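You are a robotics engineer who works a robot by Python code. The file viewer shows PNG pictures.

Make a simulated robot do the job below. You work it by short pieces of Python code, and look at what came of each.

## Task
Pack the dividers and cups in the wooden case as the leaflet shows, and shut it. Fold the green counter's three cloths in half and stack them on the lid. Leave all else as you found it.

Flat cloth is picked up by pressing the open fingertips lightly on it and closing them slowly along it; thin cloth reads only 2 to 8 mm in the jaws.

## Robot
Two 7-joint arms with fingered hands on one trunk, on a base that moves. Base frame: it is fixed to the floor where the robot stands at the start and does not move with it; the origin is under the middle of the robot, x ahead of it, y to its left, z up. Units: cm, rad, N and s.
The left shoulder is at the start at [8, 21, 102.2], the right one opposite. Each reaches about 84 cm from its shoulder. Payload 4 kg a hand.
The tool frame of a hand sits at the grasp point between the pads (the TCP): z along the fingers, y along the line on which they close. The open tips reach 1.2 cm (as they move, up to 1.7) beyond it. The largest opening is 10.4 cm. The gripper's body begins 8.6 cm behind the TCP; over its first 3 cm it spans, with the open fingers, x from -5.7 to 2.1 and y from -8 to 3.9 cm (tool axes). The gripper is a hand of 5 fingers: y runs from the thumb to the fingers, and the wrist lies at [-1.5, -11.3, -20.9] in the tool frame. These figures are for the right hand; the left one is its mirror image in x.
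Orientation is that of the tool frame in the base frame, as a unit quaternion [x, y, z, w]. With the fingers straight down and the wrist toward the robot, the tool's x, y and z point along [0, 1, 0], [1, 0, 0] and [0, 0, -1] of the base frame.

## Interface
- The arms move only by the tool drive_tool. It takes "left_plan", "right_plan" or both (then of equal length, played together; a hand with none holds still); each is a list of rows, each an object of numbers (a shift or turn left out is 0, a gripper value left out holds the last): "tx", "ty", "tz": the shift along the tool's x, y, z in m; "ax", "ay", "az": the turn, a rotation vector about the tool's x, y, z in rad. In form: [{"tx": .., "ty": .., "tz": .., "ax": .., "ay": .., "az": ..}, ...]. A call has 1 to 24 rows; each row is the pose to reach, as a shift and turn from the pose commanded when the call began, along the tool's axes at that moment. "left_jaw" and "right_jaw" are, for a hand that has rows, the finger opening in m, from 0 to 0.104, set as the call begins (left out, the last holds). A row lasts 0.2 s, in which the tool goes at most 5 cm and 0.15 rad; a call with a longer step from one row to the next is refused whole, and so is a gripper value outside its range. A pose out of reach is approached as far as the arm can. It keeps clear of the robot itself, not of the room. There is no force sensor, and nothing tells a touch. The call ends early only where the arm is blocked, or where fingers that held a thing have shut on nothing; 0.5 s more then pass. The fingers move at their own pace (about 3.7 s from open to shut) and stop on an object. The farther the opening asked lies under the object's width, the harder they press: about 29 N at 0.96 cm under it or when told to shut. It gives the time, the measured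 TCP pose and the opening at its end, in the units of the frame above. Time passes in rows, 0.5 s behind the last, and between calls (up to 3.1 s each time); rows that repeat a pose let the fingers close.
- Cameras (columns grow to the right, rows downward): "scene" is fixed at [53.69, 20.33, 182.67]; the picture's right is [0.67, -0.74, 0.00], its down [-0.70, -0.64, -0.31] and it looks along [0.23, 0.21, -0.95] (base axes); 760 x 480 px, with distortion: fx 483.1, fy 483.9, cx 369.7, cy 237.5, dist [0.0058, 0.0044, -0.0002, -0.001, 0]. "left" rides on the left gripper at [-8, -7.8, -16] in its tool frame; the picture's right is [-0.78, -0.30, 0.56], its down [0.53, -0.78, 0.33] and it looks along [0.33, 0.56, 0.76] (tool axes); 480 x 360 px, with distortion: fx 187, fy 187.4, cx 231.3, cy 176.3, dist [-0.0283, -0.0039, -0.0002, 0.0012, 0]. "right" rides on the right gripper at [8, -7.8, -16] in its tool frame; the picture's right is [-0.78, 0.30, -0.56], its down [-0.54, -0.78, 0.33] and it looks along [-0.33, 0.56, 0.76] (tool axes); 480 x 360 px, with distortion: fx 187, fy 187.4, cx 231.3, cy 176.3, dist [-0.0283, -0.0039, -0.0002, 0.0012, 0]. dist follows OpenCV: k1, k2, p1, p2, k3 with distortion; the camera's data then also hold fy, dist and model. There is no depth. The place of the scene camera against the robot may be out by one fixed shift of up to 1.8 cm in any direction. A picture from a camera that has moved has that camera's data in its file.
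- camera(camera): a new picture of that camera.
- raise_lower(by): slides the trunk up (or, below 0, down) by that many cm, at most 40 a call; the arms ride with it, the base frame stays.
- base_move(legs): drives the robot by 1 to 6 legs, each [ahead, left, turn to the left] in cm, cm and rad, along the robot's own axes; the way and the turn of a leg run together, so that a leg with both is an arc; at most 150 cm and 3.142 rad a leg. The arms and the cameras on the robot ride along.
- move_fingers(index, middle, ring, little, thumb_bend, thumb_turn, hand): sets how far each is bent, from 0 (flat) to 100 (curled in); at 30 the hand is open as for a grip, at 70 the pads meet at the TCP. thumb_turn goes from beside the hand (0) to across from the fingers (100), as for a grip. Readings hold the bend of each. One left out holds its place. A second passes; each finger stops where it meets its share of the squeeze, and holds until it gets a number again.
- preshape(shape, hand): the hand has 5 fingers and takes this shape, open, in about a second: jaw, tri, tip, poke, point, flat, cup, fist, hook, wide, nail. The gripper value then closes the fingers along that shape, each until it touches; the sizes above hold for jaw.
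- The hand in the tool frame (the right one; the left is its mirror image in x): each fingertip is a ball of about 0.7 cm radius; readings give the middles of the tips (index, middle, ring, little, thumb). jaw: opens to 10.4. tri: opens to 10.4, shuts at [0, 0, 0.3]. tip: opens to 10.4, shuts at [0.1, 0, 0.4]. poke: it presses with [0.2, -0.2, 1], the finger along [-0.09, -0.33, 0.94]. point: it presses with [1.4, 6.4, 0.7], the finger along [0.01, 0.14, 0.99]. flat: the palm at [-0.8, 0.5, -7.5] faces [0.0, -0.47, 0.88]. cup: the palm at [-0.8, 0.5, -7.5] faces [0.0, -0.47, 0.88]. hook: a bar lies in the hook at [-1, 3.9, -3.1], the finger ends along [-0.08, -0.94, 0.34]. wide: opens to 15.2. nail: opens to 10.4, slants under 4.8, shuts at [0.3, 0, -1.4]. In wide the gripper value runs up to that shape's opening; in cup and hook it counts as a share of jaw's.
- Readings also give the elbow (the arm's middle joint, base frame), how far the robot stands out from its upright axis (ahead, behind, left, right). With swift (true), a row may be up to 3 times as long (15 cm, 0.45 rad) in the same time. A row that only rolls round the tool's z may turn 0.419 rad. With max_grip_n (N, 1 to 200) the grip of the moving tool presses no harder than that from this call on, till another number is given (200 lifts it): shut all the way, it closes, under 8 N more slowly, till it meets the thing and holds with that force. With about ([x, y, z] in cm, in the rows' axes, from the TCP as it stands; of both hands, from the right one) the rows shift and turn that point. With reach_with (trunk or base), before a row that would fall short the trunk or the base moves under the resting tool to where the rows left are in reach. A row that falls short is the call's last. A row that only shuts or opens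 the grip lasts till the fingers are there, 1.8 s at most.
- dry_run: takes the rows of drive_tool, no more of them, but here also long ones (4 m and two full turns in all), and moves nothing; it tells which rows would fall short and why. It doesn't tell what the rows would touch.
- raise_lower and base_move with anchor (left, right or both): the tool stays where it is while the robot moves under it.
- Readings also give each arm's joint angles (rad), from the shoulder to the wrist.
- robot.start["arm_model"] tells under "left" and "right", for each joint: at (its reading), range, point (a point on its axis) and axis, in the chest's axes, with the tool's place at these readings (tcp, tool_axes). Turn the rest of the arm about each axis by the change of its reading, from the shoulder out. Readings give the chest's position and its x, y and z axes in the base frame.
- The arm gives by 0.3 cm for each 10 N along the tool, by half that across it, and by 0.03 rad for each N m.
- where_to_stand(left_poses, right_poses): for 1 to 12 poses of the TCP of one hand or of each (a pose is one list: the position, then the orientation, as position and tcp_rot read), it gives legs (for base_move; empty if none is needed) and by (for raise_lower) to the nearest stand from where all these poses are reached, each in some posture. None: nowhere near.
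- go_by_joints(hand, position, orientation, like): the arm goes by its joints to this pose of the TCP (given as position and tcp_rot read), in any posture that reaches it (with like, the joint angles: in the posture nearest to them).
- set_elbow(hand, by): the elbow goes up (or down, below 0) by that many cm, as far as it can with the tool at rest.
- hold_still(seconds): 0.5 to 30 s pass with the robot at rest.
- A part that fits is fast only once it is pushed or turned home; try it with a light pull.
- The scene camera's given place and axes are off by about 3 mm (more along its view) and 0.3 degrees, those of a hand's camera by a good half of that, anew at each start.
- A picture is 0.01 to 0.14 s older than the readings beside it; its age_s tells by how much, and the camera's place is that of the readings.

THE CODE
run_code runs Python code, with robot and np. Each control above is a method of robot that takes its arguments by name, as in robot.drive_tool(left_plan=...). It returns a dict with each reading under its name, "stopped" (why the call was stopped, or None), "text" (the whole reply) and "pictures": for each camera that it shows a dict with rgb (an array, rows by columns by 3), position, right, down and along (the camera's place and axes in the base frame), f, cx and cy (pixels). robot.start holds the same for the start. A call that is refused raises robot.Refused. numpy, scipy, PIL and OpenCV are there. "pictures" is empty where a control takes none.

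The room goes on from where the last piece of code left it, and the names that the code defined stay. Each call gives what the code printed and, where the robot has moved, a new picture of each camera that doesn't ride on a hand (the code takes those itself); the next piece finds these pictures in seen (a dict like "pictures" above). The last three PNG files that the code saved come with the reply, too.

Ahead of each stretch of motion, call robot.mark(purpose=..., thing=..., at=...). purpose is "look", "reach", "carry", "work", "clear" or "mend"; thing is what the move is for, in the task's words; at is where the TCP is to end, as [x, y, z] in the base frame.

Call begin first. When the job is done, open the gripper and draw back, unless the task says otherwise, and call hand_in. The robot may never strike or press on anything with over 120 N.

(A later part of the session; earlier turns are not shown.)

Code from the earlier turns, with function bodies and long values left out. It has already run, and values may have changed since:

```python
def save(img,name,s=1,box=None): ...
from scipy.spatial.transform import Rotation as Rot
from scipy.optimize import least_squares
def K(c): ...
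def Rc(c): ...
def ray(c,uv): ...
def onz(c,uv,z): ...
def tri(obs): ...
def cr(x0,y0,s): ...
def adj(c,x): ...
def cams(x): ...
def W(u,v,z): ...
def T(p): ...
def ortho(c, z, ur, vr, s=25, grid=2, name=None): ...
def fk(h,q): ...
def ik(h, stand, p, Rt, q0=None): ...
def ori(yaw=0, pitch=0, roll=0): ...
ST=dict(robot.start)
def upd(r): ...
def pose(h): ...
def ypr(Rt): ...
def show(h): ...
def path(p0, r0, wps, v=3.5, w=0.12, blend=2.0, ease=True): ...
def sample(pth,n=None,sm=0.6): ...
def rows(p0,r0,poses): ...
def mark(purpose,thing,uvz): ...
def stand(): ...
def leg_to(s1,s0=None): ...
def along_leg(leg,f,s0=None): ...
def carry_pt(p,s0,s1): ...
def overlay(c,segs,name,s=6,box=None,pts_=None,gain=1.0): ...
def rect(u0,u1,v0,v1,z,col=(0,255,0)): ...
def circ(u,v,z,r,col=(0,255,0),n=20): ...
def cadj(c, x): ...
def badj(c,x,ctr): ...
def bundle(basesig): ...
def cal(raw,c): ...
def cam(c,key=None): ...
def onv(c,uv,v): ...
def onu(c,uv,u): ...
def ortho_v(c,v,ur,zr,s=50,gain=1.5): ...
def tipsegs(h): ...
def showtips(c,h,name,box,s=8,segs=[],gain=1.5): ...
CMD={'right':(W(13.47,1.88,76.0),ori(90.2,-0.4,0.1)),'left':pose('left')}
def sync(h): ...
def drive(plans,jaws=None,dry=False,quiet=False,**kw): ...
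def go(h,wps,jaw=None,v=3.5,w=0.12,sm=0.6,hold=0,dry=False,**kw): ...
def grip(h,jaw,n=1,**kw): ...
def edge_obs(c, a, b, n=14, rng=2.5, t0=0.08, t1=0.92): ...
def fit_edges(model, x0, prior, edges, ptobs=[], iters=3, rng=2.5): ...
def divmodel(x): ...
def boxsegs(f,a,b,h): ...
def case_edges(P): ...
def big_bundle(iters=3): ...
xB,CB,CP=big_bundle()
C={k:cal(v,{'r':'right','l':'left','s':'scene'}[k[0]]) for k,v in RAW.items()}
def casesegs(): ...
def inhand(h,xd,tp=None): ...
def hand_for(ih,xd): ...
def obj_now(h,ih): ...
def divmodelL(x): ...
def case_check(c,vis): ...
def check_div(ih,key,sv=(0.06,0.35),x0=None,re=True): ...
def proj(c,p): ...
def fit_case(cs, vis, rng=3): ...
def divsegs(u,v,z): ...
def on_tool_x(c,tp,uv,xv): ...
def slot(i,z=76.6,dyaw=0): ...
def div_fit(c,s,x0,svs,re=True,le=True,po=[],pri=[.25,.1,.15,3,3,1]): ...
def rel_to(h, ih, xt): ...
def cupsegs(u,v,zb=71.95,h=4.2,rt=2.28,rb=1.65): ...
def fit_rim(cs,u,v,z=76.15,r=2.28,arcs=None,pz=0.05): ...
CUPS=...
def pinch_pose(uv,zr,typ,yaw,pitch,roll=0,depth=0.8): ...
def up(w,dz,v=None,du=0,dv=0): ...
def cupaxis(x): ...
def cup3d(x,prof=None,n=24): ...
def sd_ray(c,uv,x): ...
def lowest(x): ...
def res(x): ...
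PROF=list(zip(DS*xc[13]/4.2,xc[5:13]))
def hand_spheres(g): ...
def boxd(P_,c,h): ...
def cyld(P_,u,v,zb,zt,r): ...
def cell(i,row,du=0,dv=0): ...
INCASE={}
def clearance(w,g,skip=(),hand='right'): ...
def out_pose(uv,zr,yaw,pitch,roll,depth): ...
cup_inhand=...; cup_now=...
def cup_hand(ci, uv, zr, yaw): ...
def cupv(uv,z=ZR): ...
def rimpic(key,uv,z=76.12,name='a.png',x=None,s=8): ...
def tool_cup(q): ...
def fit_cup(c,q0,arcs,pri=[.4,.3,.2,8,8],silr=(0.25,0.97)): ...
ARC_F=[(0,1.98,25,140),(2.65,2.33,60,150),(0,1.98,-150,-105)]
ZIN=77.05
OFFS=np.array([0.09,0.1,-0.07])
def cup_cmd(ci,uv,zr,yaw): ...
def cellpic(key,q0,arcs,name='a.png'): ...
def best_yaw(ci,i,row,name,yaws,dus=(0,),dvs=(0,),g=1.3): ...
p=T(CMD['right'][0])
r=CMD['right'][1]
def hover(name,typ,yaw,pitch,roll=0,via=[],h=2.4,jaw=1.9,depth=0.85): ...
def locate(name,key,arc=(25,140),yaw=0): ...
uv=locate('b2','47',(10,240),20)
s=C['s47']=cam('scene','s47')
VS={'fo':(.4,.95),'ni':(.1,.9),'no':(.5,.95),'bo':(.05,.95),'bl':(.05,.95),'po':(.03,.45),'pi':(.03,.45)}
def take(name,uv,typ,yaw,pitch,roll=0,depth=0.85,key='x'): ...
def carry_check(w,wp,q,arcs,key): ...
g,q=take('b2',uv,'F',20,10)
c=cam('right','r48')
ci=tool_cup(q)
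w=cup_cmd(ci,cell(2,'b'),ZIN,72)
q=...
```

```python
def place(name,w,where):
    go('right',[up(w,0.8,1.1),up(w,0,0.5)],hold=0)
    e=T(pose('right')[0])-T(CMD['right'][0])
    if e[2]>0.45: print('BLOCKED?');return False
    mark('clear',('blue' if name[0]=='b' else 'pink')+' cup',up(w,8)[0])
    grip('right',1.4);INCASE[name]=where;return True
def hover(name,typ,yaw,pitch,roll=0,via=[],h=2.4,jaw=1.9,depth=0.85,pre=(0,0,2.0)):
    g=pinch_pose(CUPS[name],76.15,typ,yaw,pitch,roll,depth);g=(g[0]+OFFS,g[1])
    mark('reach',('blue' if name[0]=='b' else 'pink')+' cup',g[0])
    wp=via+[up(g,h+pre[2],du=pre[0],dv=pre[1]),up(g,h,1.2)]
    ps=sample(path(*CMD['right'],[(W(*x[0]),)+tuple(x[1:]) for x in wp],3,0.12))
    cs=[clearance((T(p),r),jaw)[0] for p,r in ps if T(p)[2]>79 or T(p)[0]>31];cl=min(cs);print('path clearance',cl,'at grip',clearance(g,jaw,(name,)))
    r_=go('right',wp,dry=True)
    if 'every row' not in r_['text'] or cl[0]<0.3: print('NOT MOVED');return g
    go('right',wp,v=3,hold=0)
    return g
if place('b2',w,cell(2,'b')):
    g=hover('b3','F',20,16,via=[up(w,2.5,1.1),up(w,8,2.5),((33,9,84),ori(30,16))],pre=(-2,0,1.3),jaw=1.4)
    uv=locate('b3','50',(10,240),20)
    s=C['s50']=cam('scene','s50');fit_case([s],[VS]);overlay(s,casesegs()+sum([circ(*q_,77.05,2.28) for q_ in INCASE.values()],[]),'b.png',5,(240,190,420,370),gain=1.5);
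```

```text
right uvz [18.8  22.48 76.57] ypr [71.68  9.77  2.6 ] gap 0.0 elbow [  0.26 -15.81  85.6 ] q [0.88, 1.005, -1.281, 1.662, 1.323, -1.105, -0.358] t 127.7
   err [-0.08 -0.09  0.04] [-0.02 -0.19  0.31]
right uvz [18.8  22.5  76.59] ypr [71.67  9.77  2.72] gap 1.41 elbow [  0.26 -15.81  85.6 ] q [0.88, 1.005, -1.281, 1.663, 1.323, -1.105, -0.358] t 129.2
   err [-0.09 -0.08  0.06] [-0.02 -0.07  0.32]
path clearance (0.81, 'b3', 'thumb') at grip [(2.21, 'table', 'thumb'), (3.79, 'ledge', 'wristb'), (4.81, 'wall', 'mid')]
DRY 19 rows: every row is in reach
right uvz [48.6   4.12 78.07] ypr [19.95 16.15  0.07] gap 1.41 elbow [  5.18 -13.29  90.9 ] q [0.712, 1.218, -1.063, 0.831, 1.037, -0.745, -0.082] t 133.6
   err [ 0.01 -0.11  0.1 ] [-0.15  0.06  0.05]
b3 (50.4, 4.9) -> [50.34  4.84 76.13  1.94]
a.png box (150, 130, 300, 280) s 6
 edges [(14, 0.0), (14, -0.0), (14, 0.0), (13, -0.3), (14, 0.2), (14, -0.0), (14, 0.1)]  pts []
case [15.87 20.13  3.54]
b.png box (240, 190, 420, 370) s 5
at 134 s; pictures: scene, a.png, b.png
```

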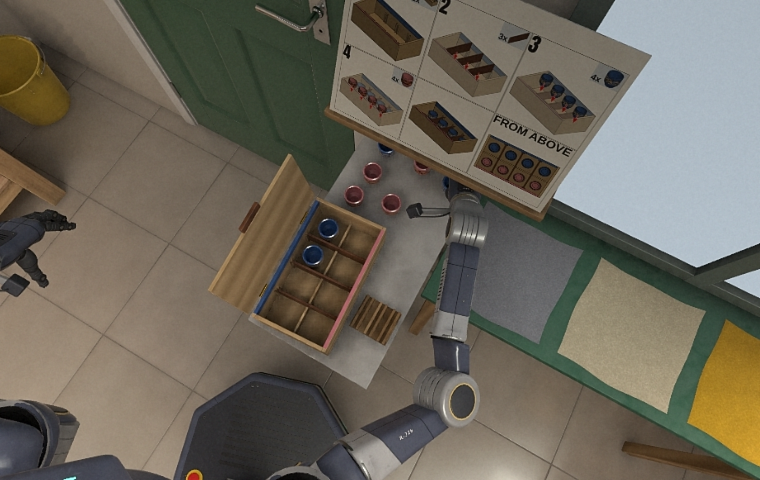

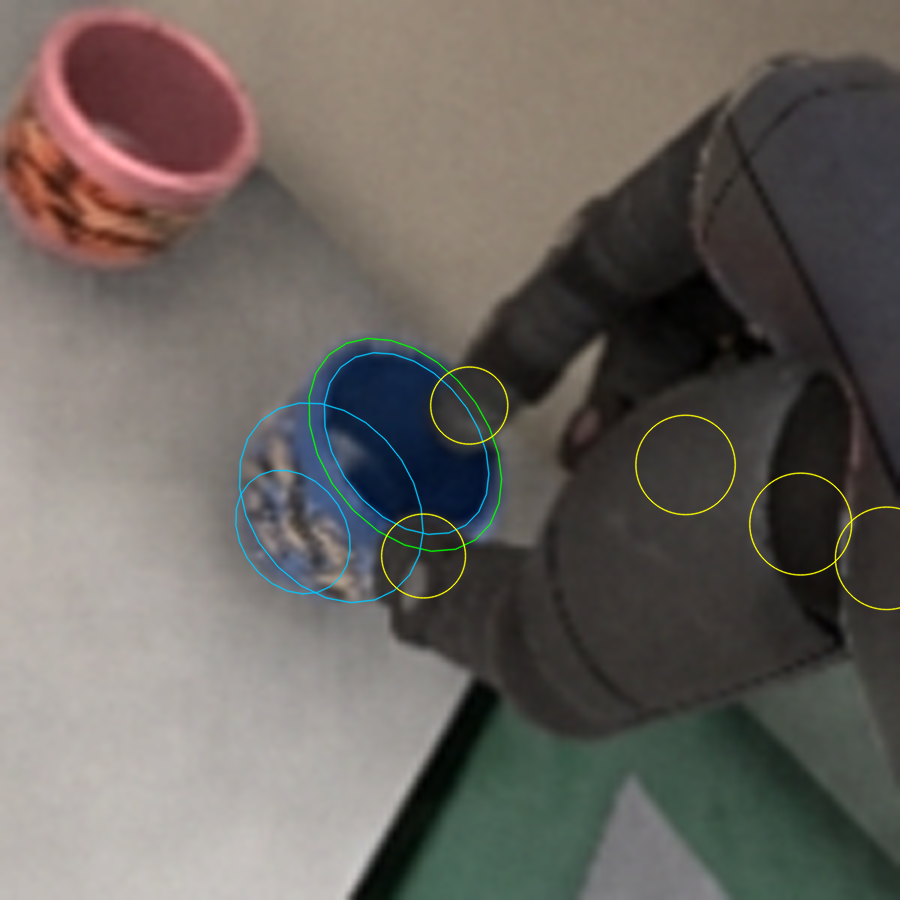

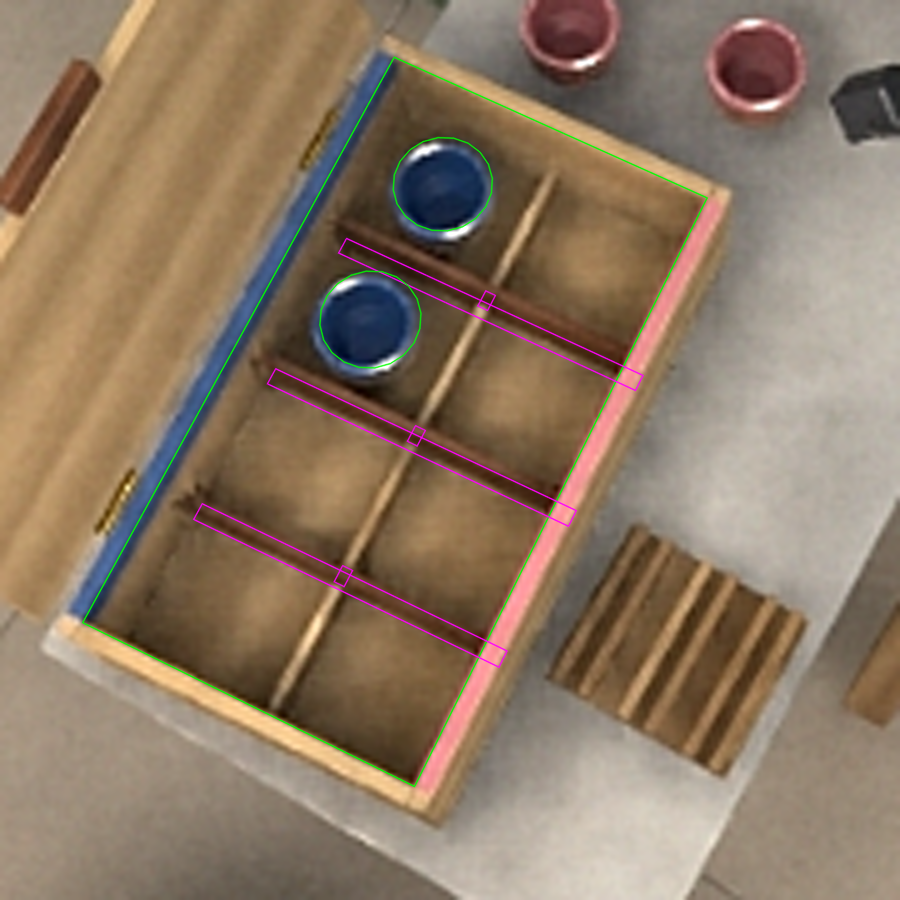

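```python
import inspect
print(ARC_F, CUPS, INCASE, OFFS)
show('right')
```

```text
[(0, 1.98, 25, 140), (2.65, 2.33, 60, 150), (0, 1.98, -150, -105)] {'b1': (28.42, 5.42), 'b2': (np.float64(37.718590503277845), np.float64(6.220905334041347)), 'p1': (36.35, 23.75), 'p2': (38.8, 15.05), 'p3': (43.85, 22.9), 'b3': (50.4, 4.9), 'p4': (52.0, 13.3), 'b4': (51.9, 23.25)} {'b1': (np.float64(26.301886747235965), np.float64(24.72355210235917)), 'b2': (np.float64(19.165394209542857), np.float64(24.284263746662635))} [ 0.09  0.1  -0.07]
right uvz [48.6   4.12 78.07] ypr [19.95 16.15  0.07] gap 1.41 elbow [  5.18 -13.29  90.9 ] q [0.712, 1.218, -1.063, 0.831, 1.037, -0.745, -0.082] t 133.6
at 134 s; pictures: none, as the robot has not moved
```

```python
print(uv, g[0])
g,q=take('b3',uv,'F',20,16)
show('right')
c=cam('right','rb3g');C['rb3g']=c
q=fit_cup(c,q,ARC_F,pri=[.4,.15,.04,3,3]);ci=tool_cup(q);x=cup_now(ci);print(x)
showtips(c,'right','a.png',(130,110,310,290),5,cup3d(x,[(0,2.28),(0,1.95),PROF[4],PROF[-1]]),gain=1.7)
print(best_yaw(ci,1,'b','b3',range(50,125,6)))
```

```text
(np.float64(50.34037634066788), np.float64(4.83750647893336)) [48.6   4.23 75.57]
right uvz [48.46  4.01 75.68] ypr [19.93 16.2   0.23] gap 1.41 elbow [  4.74 -12.97  89.7 ] q [0.709, 1.175, -1.063, 0.813, 1.028, -0.703, -0.106] t 135.2
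   err [-0.07 -0.15  0.11] [-0.2   0.21  0.07]
right uvz [48.47  4.   75.67] ypr [19.95 16.15  0.07] gap 0.2 elbow [  4.74 -12.97  89.7 ] q [0.709, 1.176, -1.063, 0.813, 1.028, -0.703, -0.106] t 136.7
   err [-0.06 -0.16  0.1 ] [-0.15  0.06  0.05]
[[0.19, 0.43, 0.38], [-0.75, -0.39, -5.41], [-2.51, -0.71, -6.12], [-3.61, -0.88, -6.65], [0.05, -0.99, 0.18]]
right uvz [48.47  4.   75.67] ypr [19.95 16.15  0.07] gap 0.2 elbow [  4.74 -12.97  89.7 ] q [0.709, 1.176, -1.063, 0.813, 1.028, -0.703, -0.106] t 136.7
cup in hand [ 0.05  2.1   0.13 18.53 -1.9 ] n 20 cost 2.6
[50.39  4.75 76.13 55.91 87.05]
a.png box (130, 110, 310, 290) s 5
(np.float64(0.2), 68, 0, 0) [(0.2, 'ridge', 'thumb'), (0.33, 'div0', 'thumb'), (2.1, 'pink', 'thumb')]
(68, 0, 0)
at 137 s; pictures: scene, a.png
```

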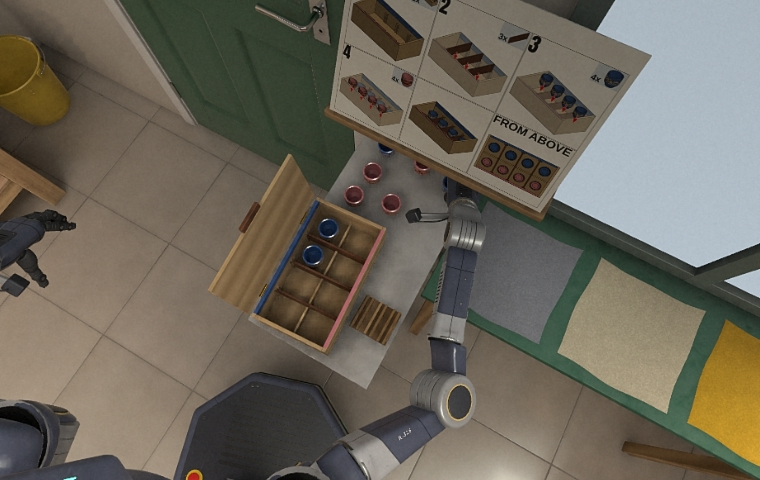

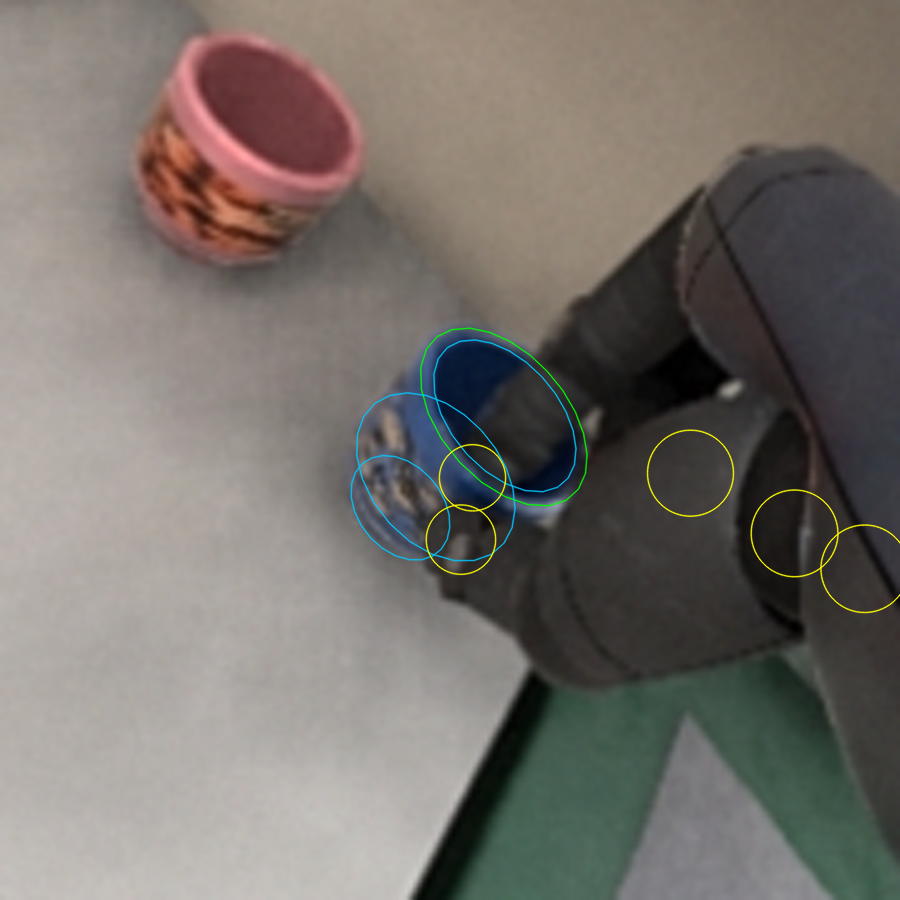

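```python
q[4]=-0.3;q[3]=17.5;ci=tool_cup(q)
w=cup_cmd(ci,cell(1,'b'),ZIN,70)
def pathcheck(wp,ci,name,gap=0.3,v=3.5,w_=0.12):
    ps=sample(path(*CMD['right'],[(W(*x[0]),)+tuple(x[1:]) for x in wp],v,w_))
    cs=[clearance((T(p),r),gap,(name,))[0] for p,r in ps]
    out=[]
    for p,r in ps:
        x=cup_now(ci,(p,r));ax,_,_=cupaxis(x)
        # sample spheres of the carried cup
        ms=[]
        for d,rad in [(0,2.3),(2.65,2.35),(4.25,1.6)]:
            for t in np.radians(np.arange(0,360,30)):
                ms.append(x[:3]-ax*d+rad*np.array([np.cos(t),np.sin(t),0]))
        Pt=np.array(ms);Q=Rot.from_euler('z',-CP['yaw'],degrees=True).apply(Pt-[CP['uc'],CP['vc'],0])
        ob={'blue':boxd(Q,[0,8.15,76.4],[14.85,.39,4.45]),'pink':boxd(Q,[0,-8.15,76.4],[14.85,.39,4.45]),'near':boxd(Q,[-14.46,0,76.4],[.39,8.5,4.45]),'far':boxd(Q,[14.46,0,76.4],[.39,8.5,4.45])}
        for k,qq in CUPS.items():
            if k!=name and k not in INCASE: ob[k]=cyld(Pt,*qq,71.95,76.2,2.3)
        out.append(min((round(float(d.min()),2),k) for k,d in ob.items()))
    print('rows',len(ps),'hand',min(cs),'cup',min(out))
    return min(cs)[0],min(out)[0]
wp=[up(g,1.8,1.2,du=-0.5),((42,4.5,80.5),ori(26,17,0),2.5),((31,8,86.3),ori(48,17,0)),up(w,9.7,3.0),up(w,4.6,1.3)]
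a,b=pathcheck(wp,ci,'b3')
if a>0.5 and b>0.5:
    mark('carry','blue cup',w[0])
    q=carry_check(w,wp,q,ARC_F,'b3c')
```

```text
rows 22 hand (2.82, 'table', 'thumb') cup (1.37, 'blue')
DRY 22 rows: every row is in reach
right uvz [11.44 21.88 81.1 ] ypr [69.61 17.49  0.37] gap 0.2 elbow [ -4.56 -18.76  83.5 ] q [1.096, 0.915, -1.346, 2.061, 1.189, -1.089, -0.159] t 141.4
   err [-0.08 -0.12  0.03] [ 0.01 -0.05  0.37]
cup in hand [ 0.12  2.14  0.15 18.   -2.32] n 32 cost 4.7
rim [ 12.06  23.88  81.6  144.05  88.07] foot [12.17 23.79 77.35]
a.png box (130, 110, 310, 290) s 6
at 141 s; pictures: scene, a.png
```

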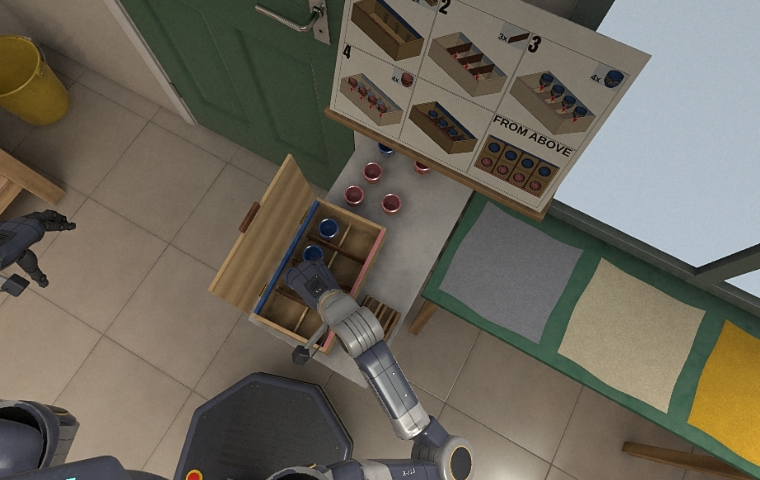

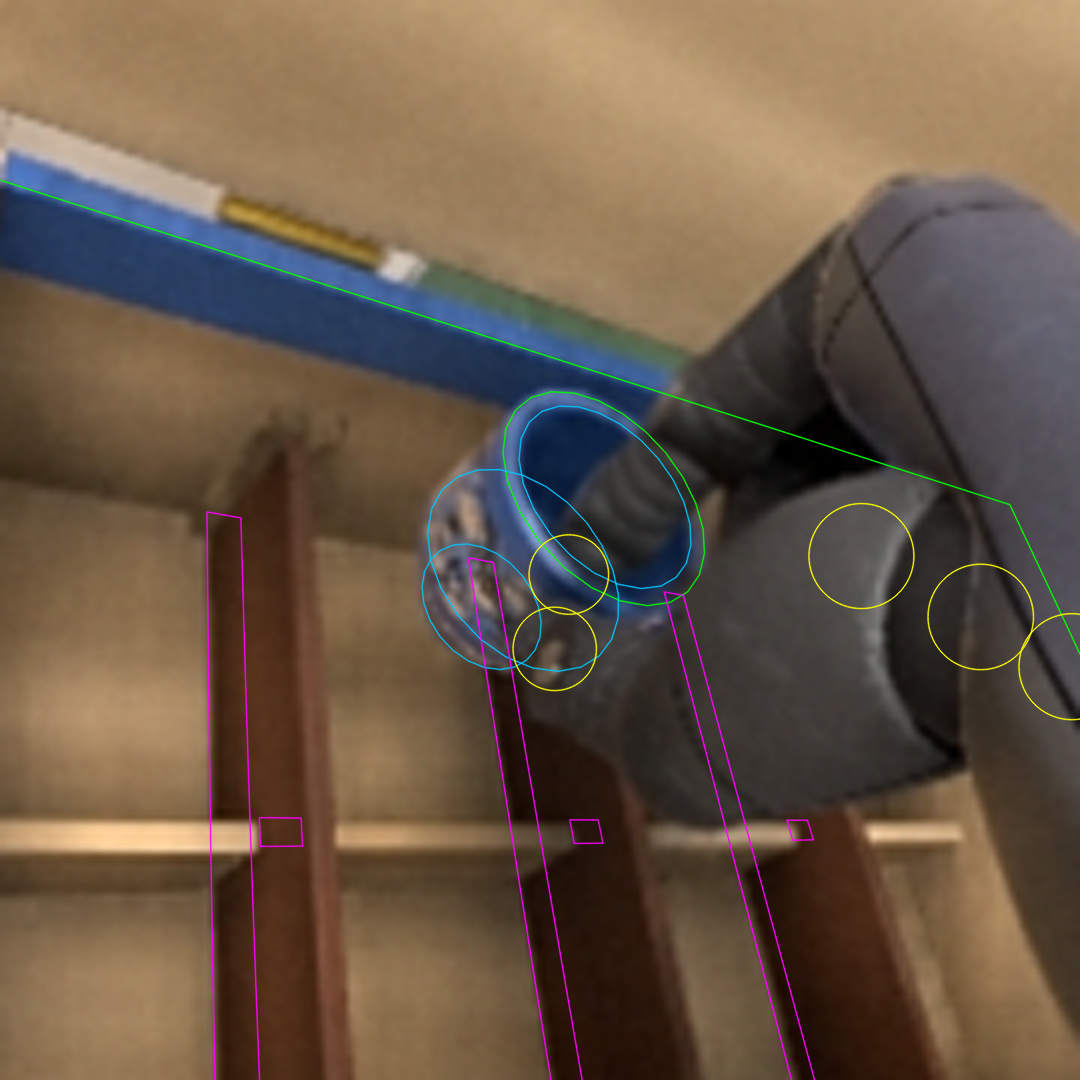

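```python
ok=place('b3',w,cell(1,'b'))
rimpic('b3p',cell(1,'b'),ZIN)
for yaw in (10,20,30,40,50):
    for pitch in (16,20):
        gg=pinch_pose(CUPS['b4'],76.15,'F',yaw,pitch,0,0.85)
        r_=go('right',[up(w,8),up(gg,6),gg],dry=True,v=30,w=1.5) if False else None
        print(yaw,pitch,clearance(gg,1.41,('b4',)),clearance(up(gg,2.4),1.41,('b4',))[0])
```

```text
right uvz [11.48 21.95 76.49] ypr [69.61 17.49  0.37] gap 0.2 elbow [ -7.5  -18.16  81.  ] q [1.176, 0.796, -1.477, 2.016, 1.115, -1.019, -0.276] t 143.1
   err [-0.04 -0.06  0.02] [ 0.01 -0.05  0.37]
right uvz [11.47 21.94 76.52] ypr [69.61 17.49  0.37] gap 1.55 elbow [ -7.5  -18.16  81.  ] q [1.176, 0.798, -1.477, 2.018, 1.117, -1.019, -0.276] t 144.6
   err [-0.05 -0.07  0.05] [ 0.01 -0.05  0.37]
a.png box (165, 150, 285, 270) s 8
10 16 [(0.08, 'p3', 'thumb'), (2.28, 'table', 'thumb'), (3.54, 'wall', 'mid')] (1.72, 'ledge', 'wristb')
10 20 [(-0.17, 'p3', 'thumb'), (2.18, 'table', 'thumb'), (3.2, 'lid', 'camb')] (1.62, 'p3', 'thumb')
20 16 [(0.44, 'p3', 'thumb'), (2.28, 'table', 'thumb'), (2.97, 'ledge', 'wristb')] (0.97, 'ledge', 'wristb')
20 20 [(0.25, 'p3', 'thumb'), (2.18, 'table', 'thumb'), (3.68, 'wall', 'mid')] (1.85, 'p3', 'thumb')
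30 16 [(1.09, 'p3', 'thumb'), (2.28, 'table', 'thumb'), (2.34, 'ledge', 'wristb')] (0.1, 'ledge', 'wristb')
30 20 [(0.95, 'p3', 'thumb'), (2.18, 'table', 'thumb'), (3.53, 'wall', 'mid')] (1.63, 'ledge', 'wristb')
40 16 [(1.91, 'p3', 'thumb'), (1.99, 'ledge', 'wristb'), (2.28, 'table', 'thumb')] (-0.41, 'ledge', 'wristb')
40 20 [(1.8, 'p3', 'thumb'), (2.18, 'table', 'thumb'), (3.06, 'wall', 'ring')] (0.89, 'ledge', 'wristb')
50 16 [(1.85, 'wall', 'little'), (1.98, 'ledge', 'wristb'), (2.28, 'table', 'thumb')] (-0.42, 'ledge', 'wristb')
50 20 [(2.18, 'table', 'thumb'), (2.27, 'wall', 'little'), (2.74, 'p3', 'thumb')] (0.79, 'ledge', 'wristb')
at 145 s; pictures: scene, a.png
```

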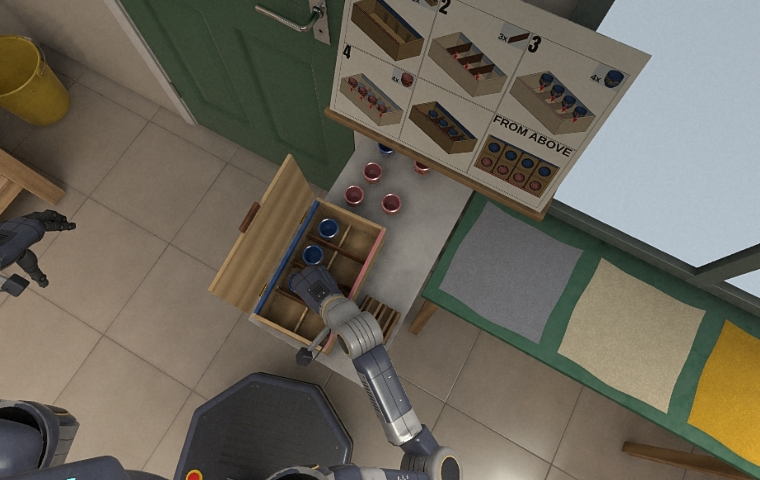

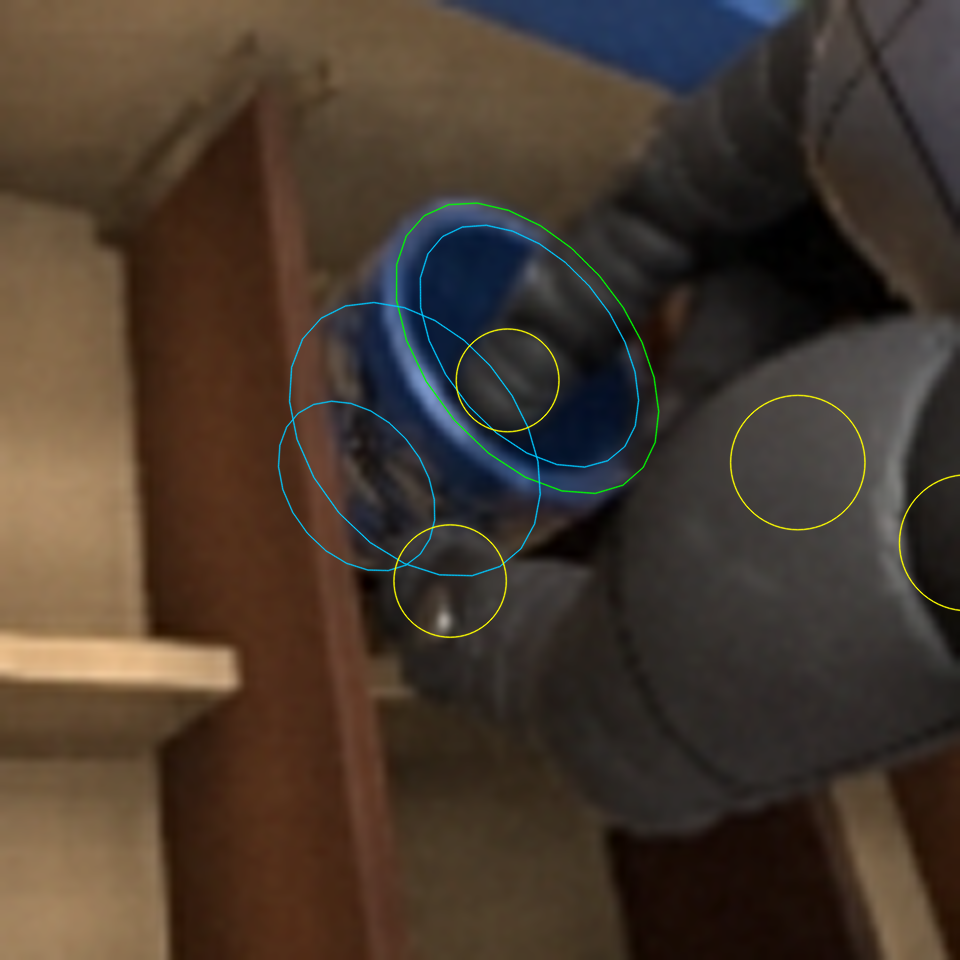

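```python
g=hover('b4','F',38,22,via=[up(w,2.5,1.1),up(w,7.5,2.5),((26,17,84),ori(50,20,0)),((40,18,80.6),ori(40,22,0))],jaw=1.5,pre=(-2.5,-1,0.7))
if np.linalg.norm(T(CMD['right'][0])-up(g,2.4)[0])<0.1: uv=locate('b4','b4h',yaw=38)
```

```text
path clearance (0.34, 'far', 'thumb') at grip [(1.52, 'p3', 'thumb'), (2.04, 'table', 'thumb'), (3.2, 'wall', 'ring')]
DRY 19 rows: every row is in reach
right uvz [50.38 21.97 78.04] ypr [37.87 21.87 -0.03] gap 1.55 elbow [ 8.81 -2.02 92.6 ] q [0.297, 1.283, -0.92, 0.431, 1.358, -0.607, -0.583] t 149.2
   err [-0.02 -0.03  0.07] [ 0.13 -0.08  0.12]
b4 (51.9, 23.25) -> [51.83 23.23 76.13  1.97]
a.png box (150, 130, 300, 280) s 6
at 149 s; pictures: scene, a.png
```

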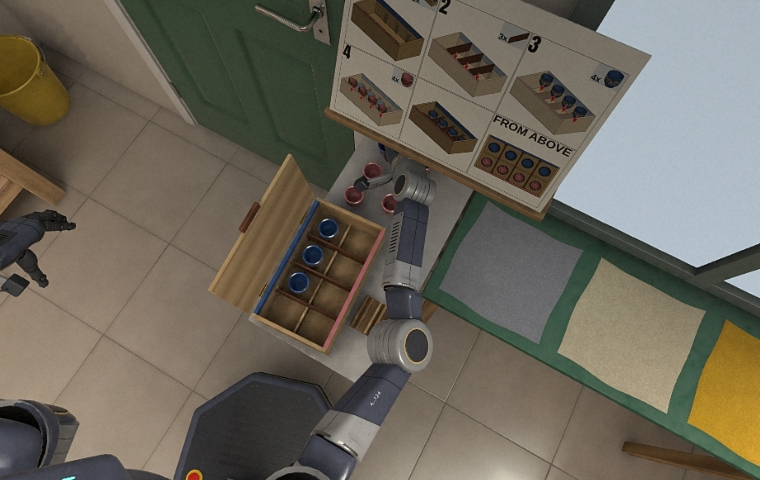

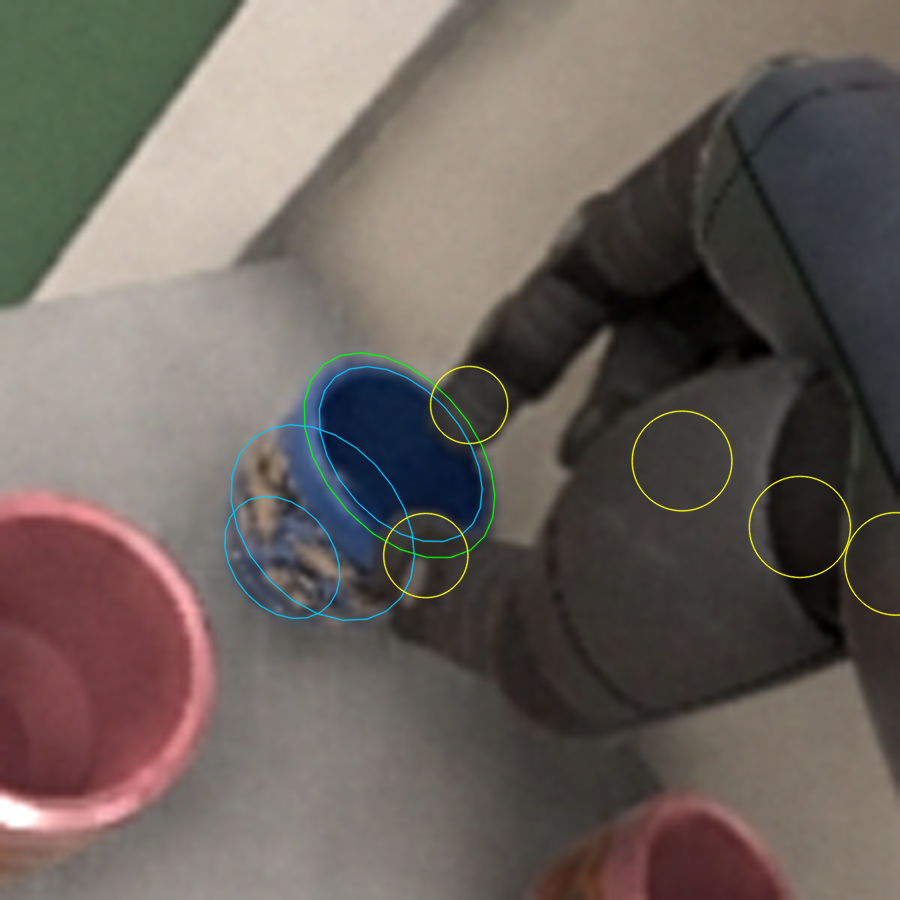

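```python
g,q=take('b4',uv,'F',38,22)
c=cam('right','rb4g');C['rb4g']=c
q0=q.copy();q=fit_cup(c,q,ARC_F,pri=[.4,.15,.04,3,3]);print(q0);q[4]=q0[4]-0.3;q[3]=(q0[3]+q[3])/2;ci=tool_cup(q);x=cup_now(ci);print(x)
showtips(c,'right','a.png',(130,110,310,290),5,cup3d(x,[(0,2.28),(0,1.95),PROF[4],PROF[-1]]),gain=1.7)
for yw in range(70,135,8):
    print(yw,clearance(cup_hand(ci,cell(0,'b'),ZIN,yw),1.4,('b4',)), ik('right',stand() if False else (-33.2,17.3,0.30,102.2),W(*cup_hand(ci,cell(0,'b'),ZIN,yw)[0]),cup_hand(ci,cell(0,'b'),ZIN,yw)[1]) if yw in (94,110,118) else '')
```

```text
right uvz [50.29 21.86 75.62] ypr [37.88 21.76 -0.07] gap 1.55 elbow [ 8.52 -1.54 91.5 ] q [0.281, 1.248, -0.89, 0.394, 1.381, -0.574, -0.656] t 150.9
   err [-0.04 -0.12  0.05] [ 0.24 -0.11  0.11]
right uvz [50.3  21.88 75.74] ypr [37.88 21.76 -0.07] gap 0.01 elbow [ 8.49 -1.64 91.6 ] q [0.281, 1.25, -0.892, 0.396, 1.379, -0.576, -0.651] t 153.0
   err [-0.03 -0.11  0.17] [ 0.24 -0.11  0.11]
[[0.2, 0.51, 0.43], [-0.82, -0.45, -5.51], [-2.47, -0.64, -6.2], [-3.56, -0.58, -6.81], [0.02, -1.02, 0.34]]
cup in hand [ 0.24  1.95  0.39 16.81  0.19] n 19 cost 3.1
[ 0.13  2.04  0.39 21.76  0.07]
[  51.7    23.27   76.1  -148.65   87.51]
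a.png box (130, 110, 310, 290) s 5
70 [(-1.1, 'near', 'thumb'), (0.33, 'ridge', 'thumb'), (2.13, 'pink', 'thumb')] 
78 [(-0.2, 'near', 'thumb'), (0.27, 'ridge', 'thumb'), (1.82, 'pink', 'thumb')] 
86 [(0.25, 'ridge', 'thumb'), (0.76, 'near', 'thumb'), (1.64, 'pink', 'thumb')] 
94 [(0.25, 'ridge', 'thumb'), (1.59, 'pink', 'thumb'), (1.8, 'near', 'thumb')] (np.float64(0.0004415509048968457), array([ 1.21,  0.79, -1.46,  1.98,  1.52, -1.19, -0.75]), array([ -8.01, -18.46,  80.96]), np.float64(0.5857447212832834))
102 [(0.28, 'ridge', 'thumb'), (1.54, 'div0', 'thumb'), (1.66, 'pink', 'thumb')] 
110 [(0.34, 'ridge', 'thumb'), (0.93, 'div0', 'thumb'), (1.86, 'pink', 'thumb')] (np.float64(0.0002526771073074278), array([ 1.03,  0.91, -1.38,  1.78,  1.77, -1.31, -1.02]), array([ -3.29, -17.65,  83.54]), np.float64(0.7018462877722933))
118 [(0.37, 'div0', 'thumb'), (0.46, 'ridge', 'thumb'), (2.2, 'pink', 'thumb')] (np.float64(0.00028179650103196696), array([ 0.94,  0.97, -1.37,  1.67,  1.87, -1.37, -1.15]), array([ -0.98, -16.77,  84.96]), np.float64(0.6341753200734521))
126 [(-0.09, 'div0', 'thumb'), (0.63, 'ridge', 'thumb'), (2.14, 'blue', 'ring')] 
134 [(-0.48, 'div0', 'thumb'), (0.85, 'ridge', 'thumb'), (1.76, 'blue', 'ring')]
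at 153 s; pictures: scene, a.png
```

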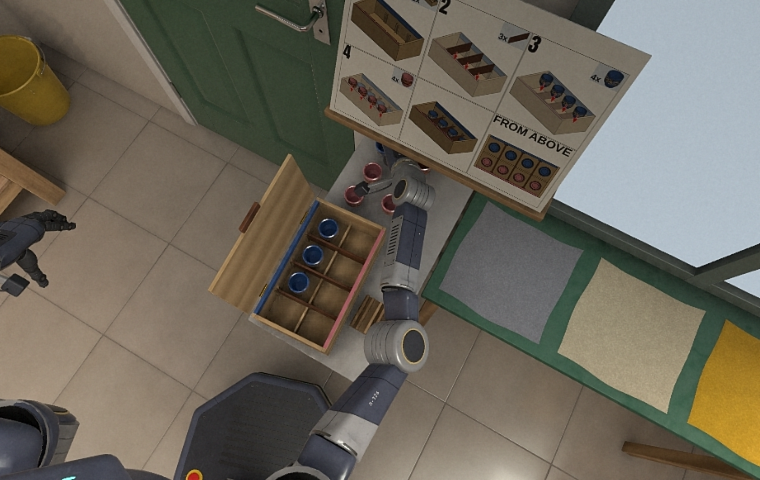

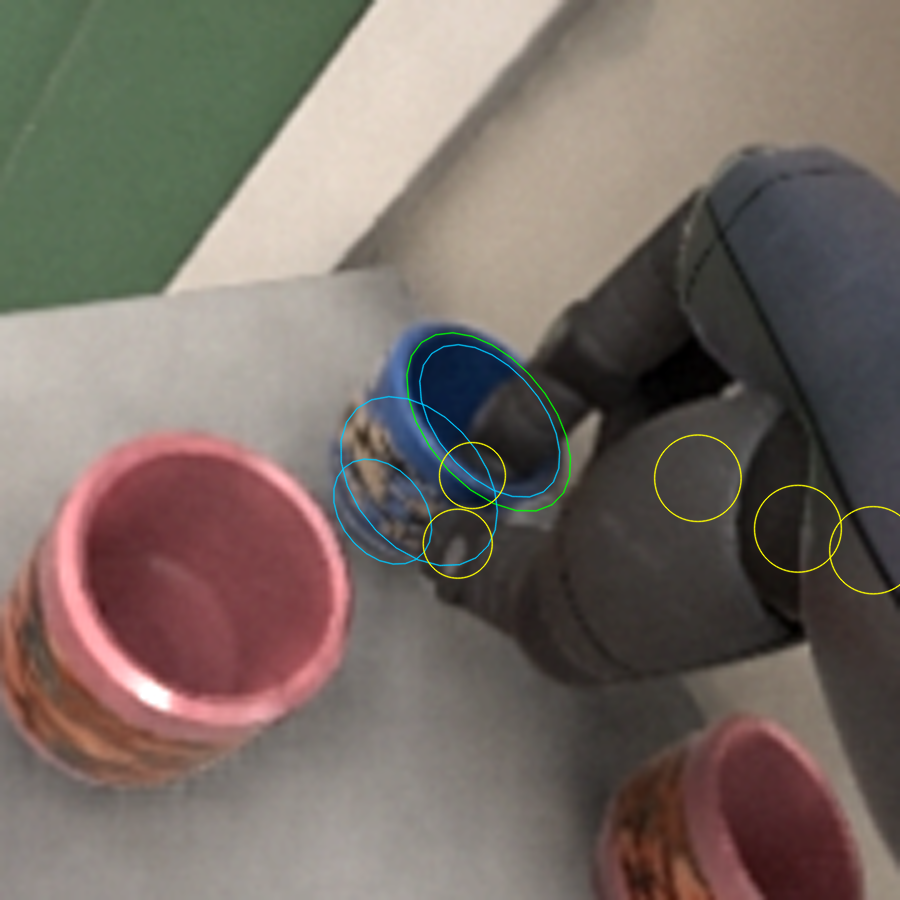

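```python
for qs in ([0.12,2.14,0.15,18,-2.3],[0.13,2.1,0.0,20,0],[0.3,2.2,0.2,20,0]):
    q=fit_cup(c,np.array(qs),ARC_F,pri=[.4,.25,.3,6,6])
    print(cup_now(tool_cup(q)))
q=fit_cup(c,np.array([0.12,2.14,0.15,18,-2.3]),ARC_F,pri=[.4,.25,.3,6,6]);x=cup_now(tool_cup(q))
showtips(c,'right','a.png',(170,160,280,270),8,cup3d(x,[(0,2.28),(0,1.95),PROF[4],PROF[-1]]),gain=1.9)
save(np.clip(c['rgb']*1.9,0,255).astype(np.uint8),'b.png',8,(170,160,280,270))
```

```text
cup in hand [ 0.11  2.14  0.39  1.51 -4.22] n 20 cost 6.3
[  51.92   23.28   76.17 -154.33   69.32]
cup in hand [ 0.1   1.95 -0.36 20.4   4.91] n 19 cost 3.9
[ 51.57  22.99  76.8  -67.96  85.28]
cup in hand [ 0.53  2.17 -0.05 21.97 -3.58] n 21 cost 4.3
[ 51.56  23.52  76.59 123.67  86.6 ]
cup in hand [ 0.11  2.14  0.39  1.51 -4.22] n 20 cost 6.3
a.png box (170, 160, 280, 270) s 8
at 153 s; pictures: a.png, b.png
```

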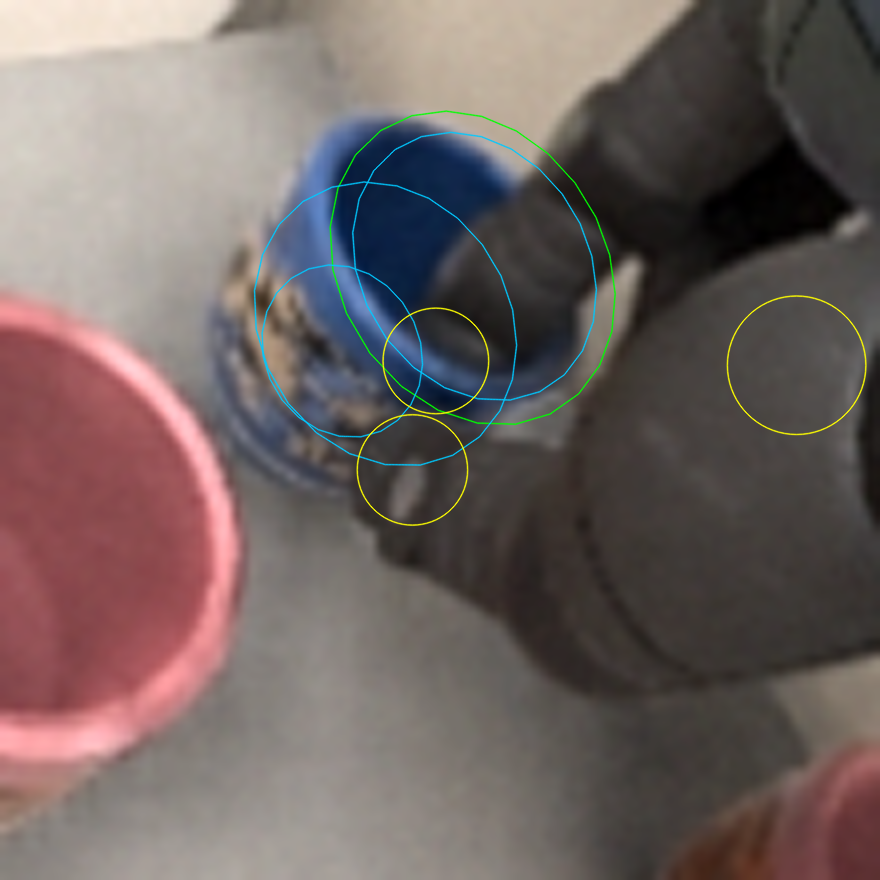

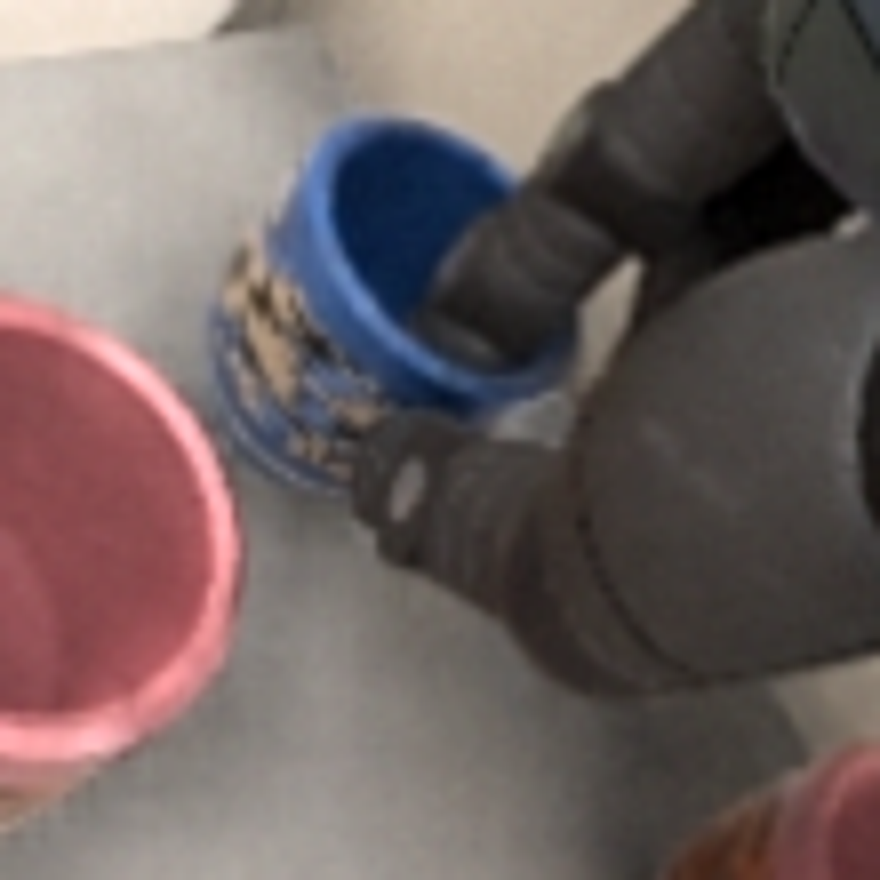

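```python
def fit_cup_pts(c,q0,box,s,inner,outer,sil,pri=(1,1,1,20,20)):
    f=lambda P:np.array(P,float).reshape(-1,2)/s+np.array(box[:2])-0.5
    inner,outer,sil=f(inner),f(outer),f(sil)
    def circs(q,prof):
        o,ax=tool_cup(q);p,r=pose('right');e1=np.cross(ax,[1,0,0]);e1/=np.linalg.norm(e1);e2=np.cross(ax,e1);t=np.radians(np.arange(0,360,3))
        return [np.array([proj(c,p+r.apply(o-ax*d+rad*(np.cos(a)*e1+np.sin(a)*e2))) for a in t]) for d,rad in prof]
    import cv2
    def sd(poly,pts):
        h=cv2.convexHull((poly*100).astype(np.float32));return [cv2.pointPolygonTest(h,(float(a*100),float(b*100)),True)/100 for a,b in pts]
    def res(q):
        A=circs(q,[(0.05,1.96),(0.1,2.28)]+[p for p in PROF[2:]])
        return np.r_[np.array(sd(A[0],inner)+sd(A[1],outer)+sd(np.vstack(A[1:]),sil))/0.4,(q-q0)/pri]
    s_=least_squares(res,np.array(q0,float),diff_step=1e-2,x_scale=[.1,.1,.1,2,2],loss='soft_l1');print(s_.x,s_.cost,np.round(s_.fun*0.4,1));return s_.x
print(PROF)
q=fit_cup_pts(c,np.array([0.3,2.2,0.2,20,1]),(170,160),8,[(380,140),(345,165),(332,205),(345,255),(385,315),(440,355),(490,373),(540,360),(500,195),(450,158)],[(380,117),(430,125),(490,160),(330,135),(530,393),(572,360)],[(222,285),(212,330),(222,395),(260,460),(320,490)])
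x=cup_now(tool_cup(q));print(x)
showtips(c,'right','a.png',(170,160,280,270),8,cup3d(x,[(0,2.28),(0,1.95),PROF[4],PROF[-1]]),gain=1.9)
```

```text
[(np.float64(0.0), np.float64(2.1699605812606997)), (np.float64(0.6189616900791027), np.float64(2.1864864020499284)), (np.float64(1.3410836618380557), np.float64(2.2469540072084015)), (np.float64(2.063205633597009), np.float64(2.2329538764590473)), (np.float64(2.6821673236761114), np.float64(2.2391563098465515)), (np.float64(3.3011290137552147), np.float64(1.9849217725127455)), (np.float64(3.920090703834317), np.float64(1.5396324682266007)), (np.float64(4.332731830553719), np.float64(1.4266306774644013))]
[ 0.46  2.23  0.57 19.05 -3.95] 8.463178855460107 [ 0.2  0.4  0.   0.1 -0.1  0.1 -0.1  0.2  1.2  1.  -0.5 -0.5 -0.2 -0.5 -0.1 -0.  -0.  -0.4  0.5  0.3 -0.4  0.1  0.   0.1 -0.  -0.1]
[ 51.82  23.65  76.04 162.88  85.36]
a.png box (170, 160, 280, 270) s 8
at 153 s; pictures: a.png
```

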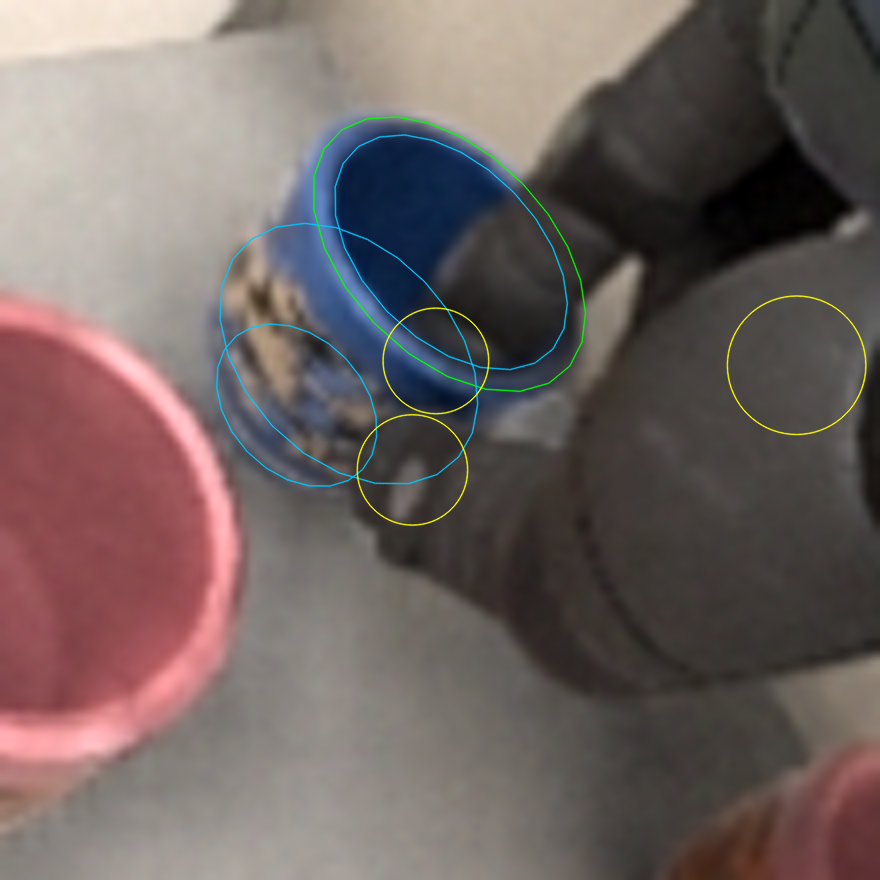

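```python
q=np.array([0.4,2.15,0.45,20,-1.5]);ci=tool_cup(q)
w=cup_cmd(ci,cell(0,'b'),ZIN,100)
wp=[up(g,1.6,1.1),((48.3,17.6,78.3),ori(36,22,0),2.0),((44.8,15.6,80.6),ori(36,22,0),2.0),((40,15,84.5),ori(40,22,0),3),((32,15.5,86.8),ori(50,21,0)),up(w,9.9,3.0),up(w,4.6,1.3)]
a,b=pathcheck(wp,ci,'b4')
if a>0.9 and b>0.9:
    mark('carry','blue cup',w[0])
    q=carry_check(w,wp,q,ARC_F,'b4c')
```

```text
rows 25 hand (1.82, 'p3', 'thumb') cup (1.12, 'near')
DRY 25 rows: every row is in reach
right uvz [ 5.78 21.49 81.29] ypr [99.79 20.07  1.53] gap 0.0 elbow [ -4.31 -17.28  82.3 ] q [1.049, 0.874, -1.239, 1.923, 1.672, -1.332, -0.747] t 159.6
   err [-0.03  0.05  0.03] [-0.07 -0.05  0.19]
cup in hand [ 0.39  2.17  0.45 20.9  -0.19] n 19 cost 2.9
rim [ 5.01 23.58 81.62 43.7  88.5 ] foot [ 4.93 23.51 77.37]
a.png box (130, 110, 310, 290) s 6
at 160 s; pictures: scene, a.png
```

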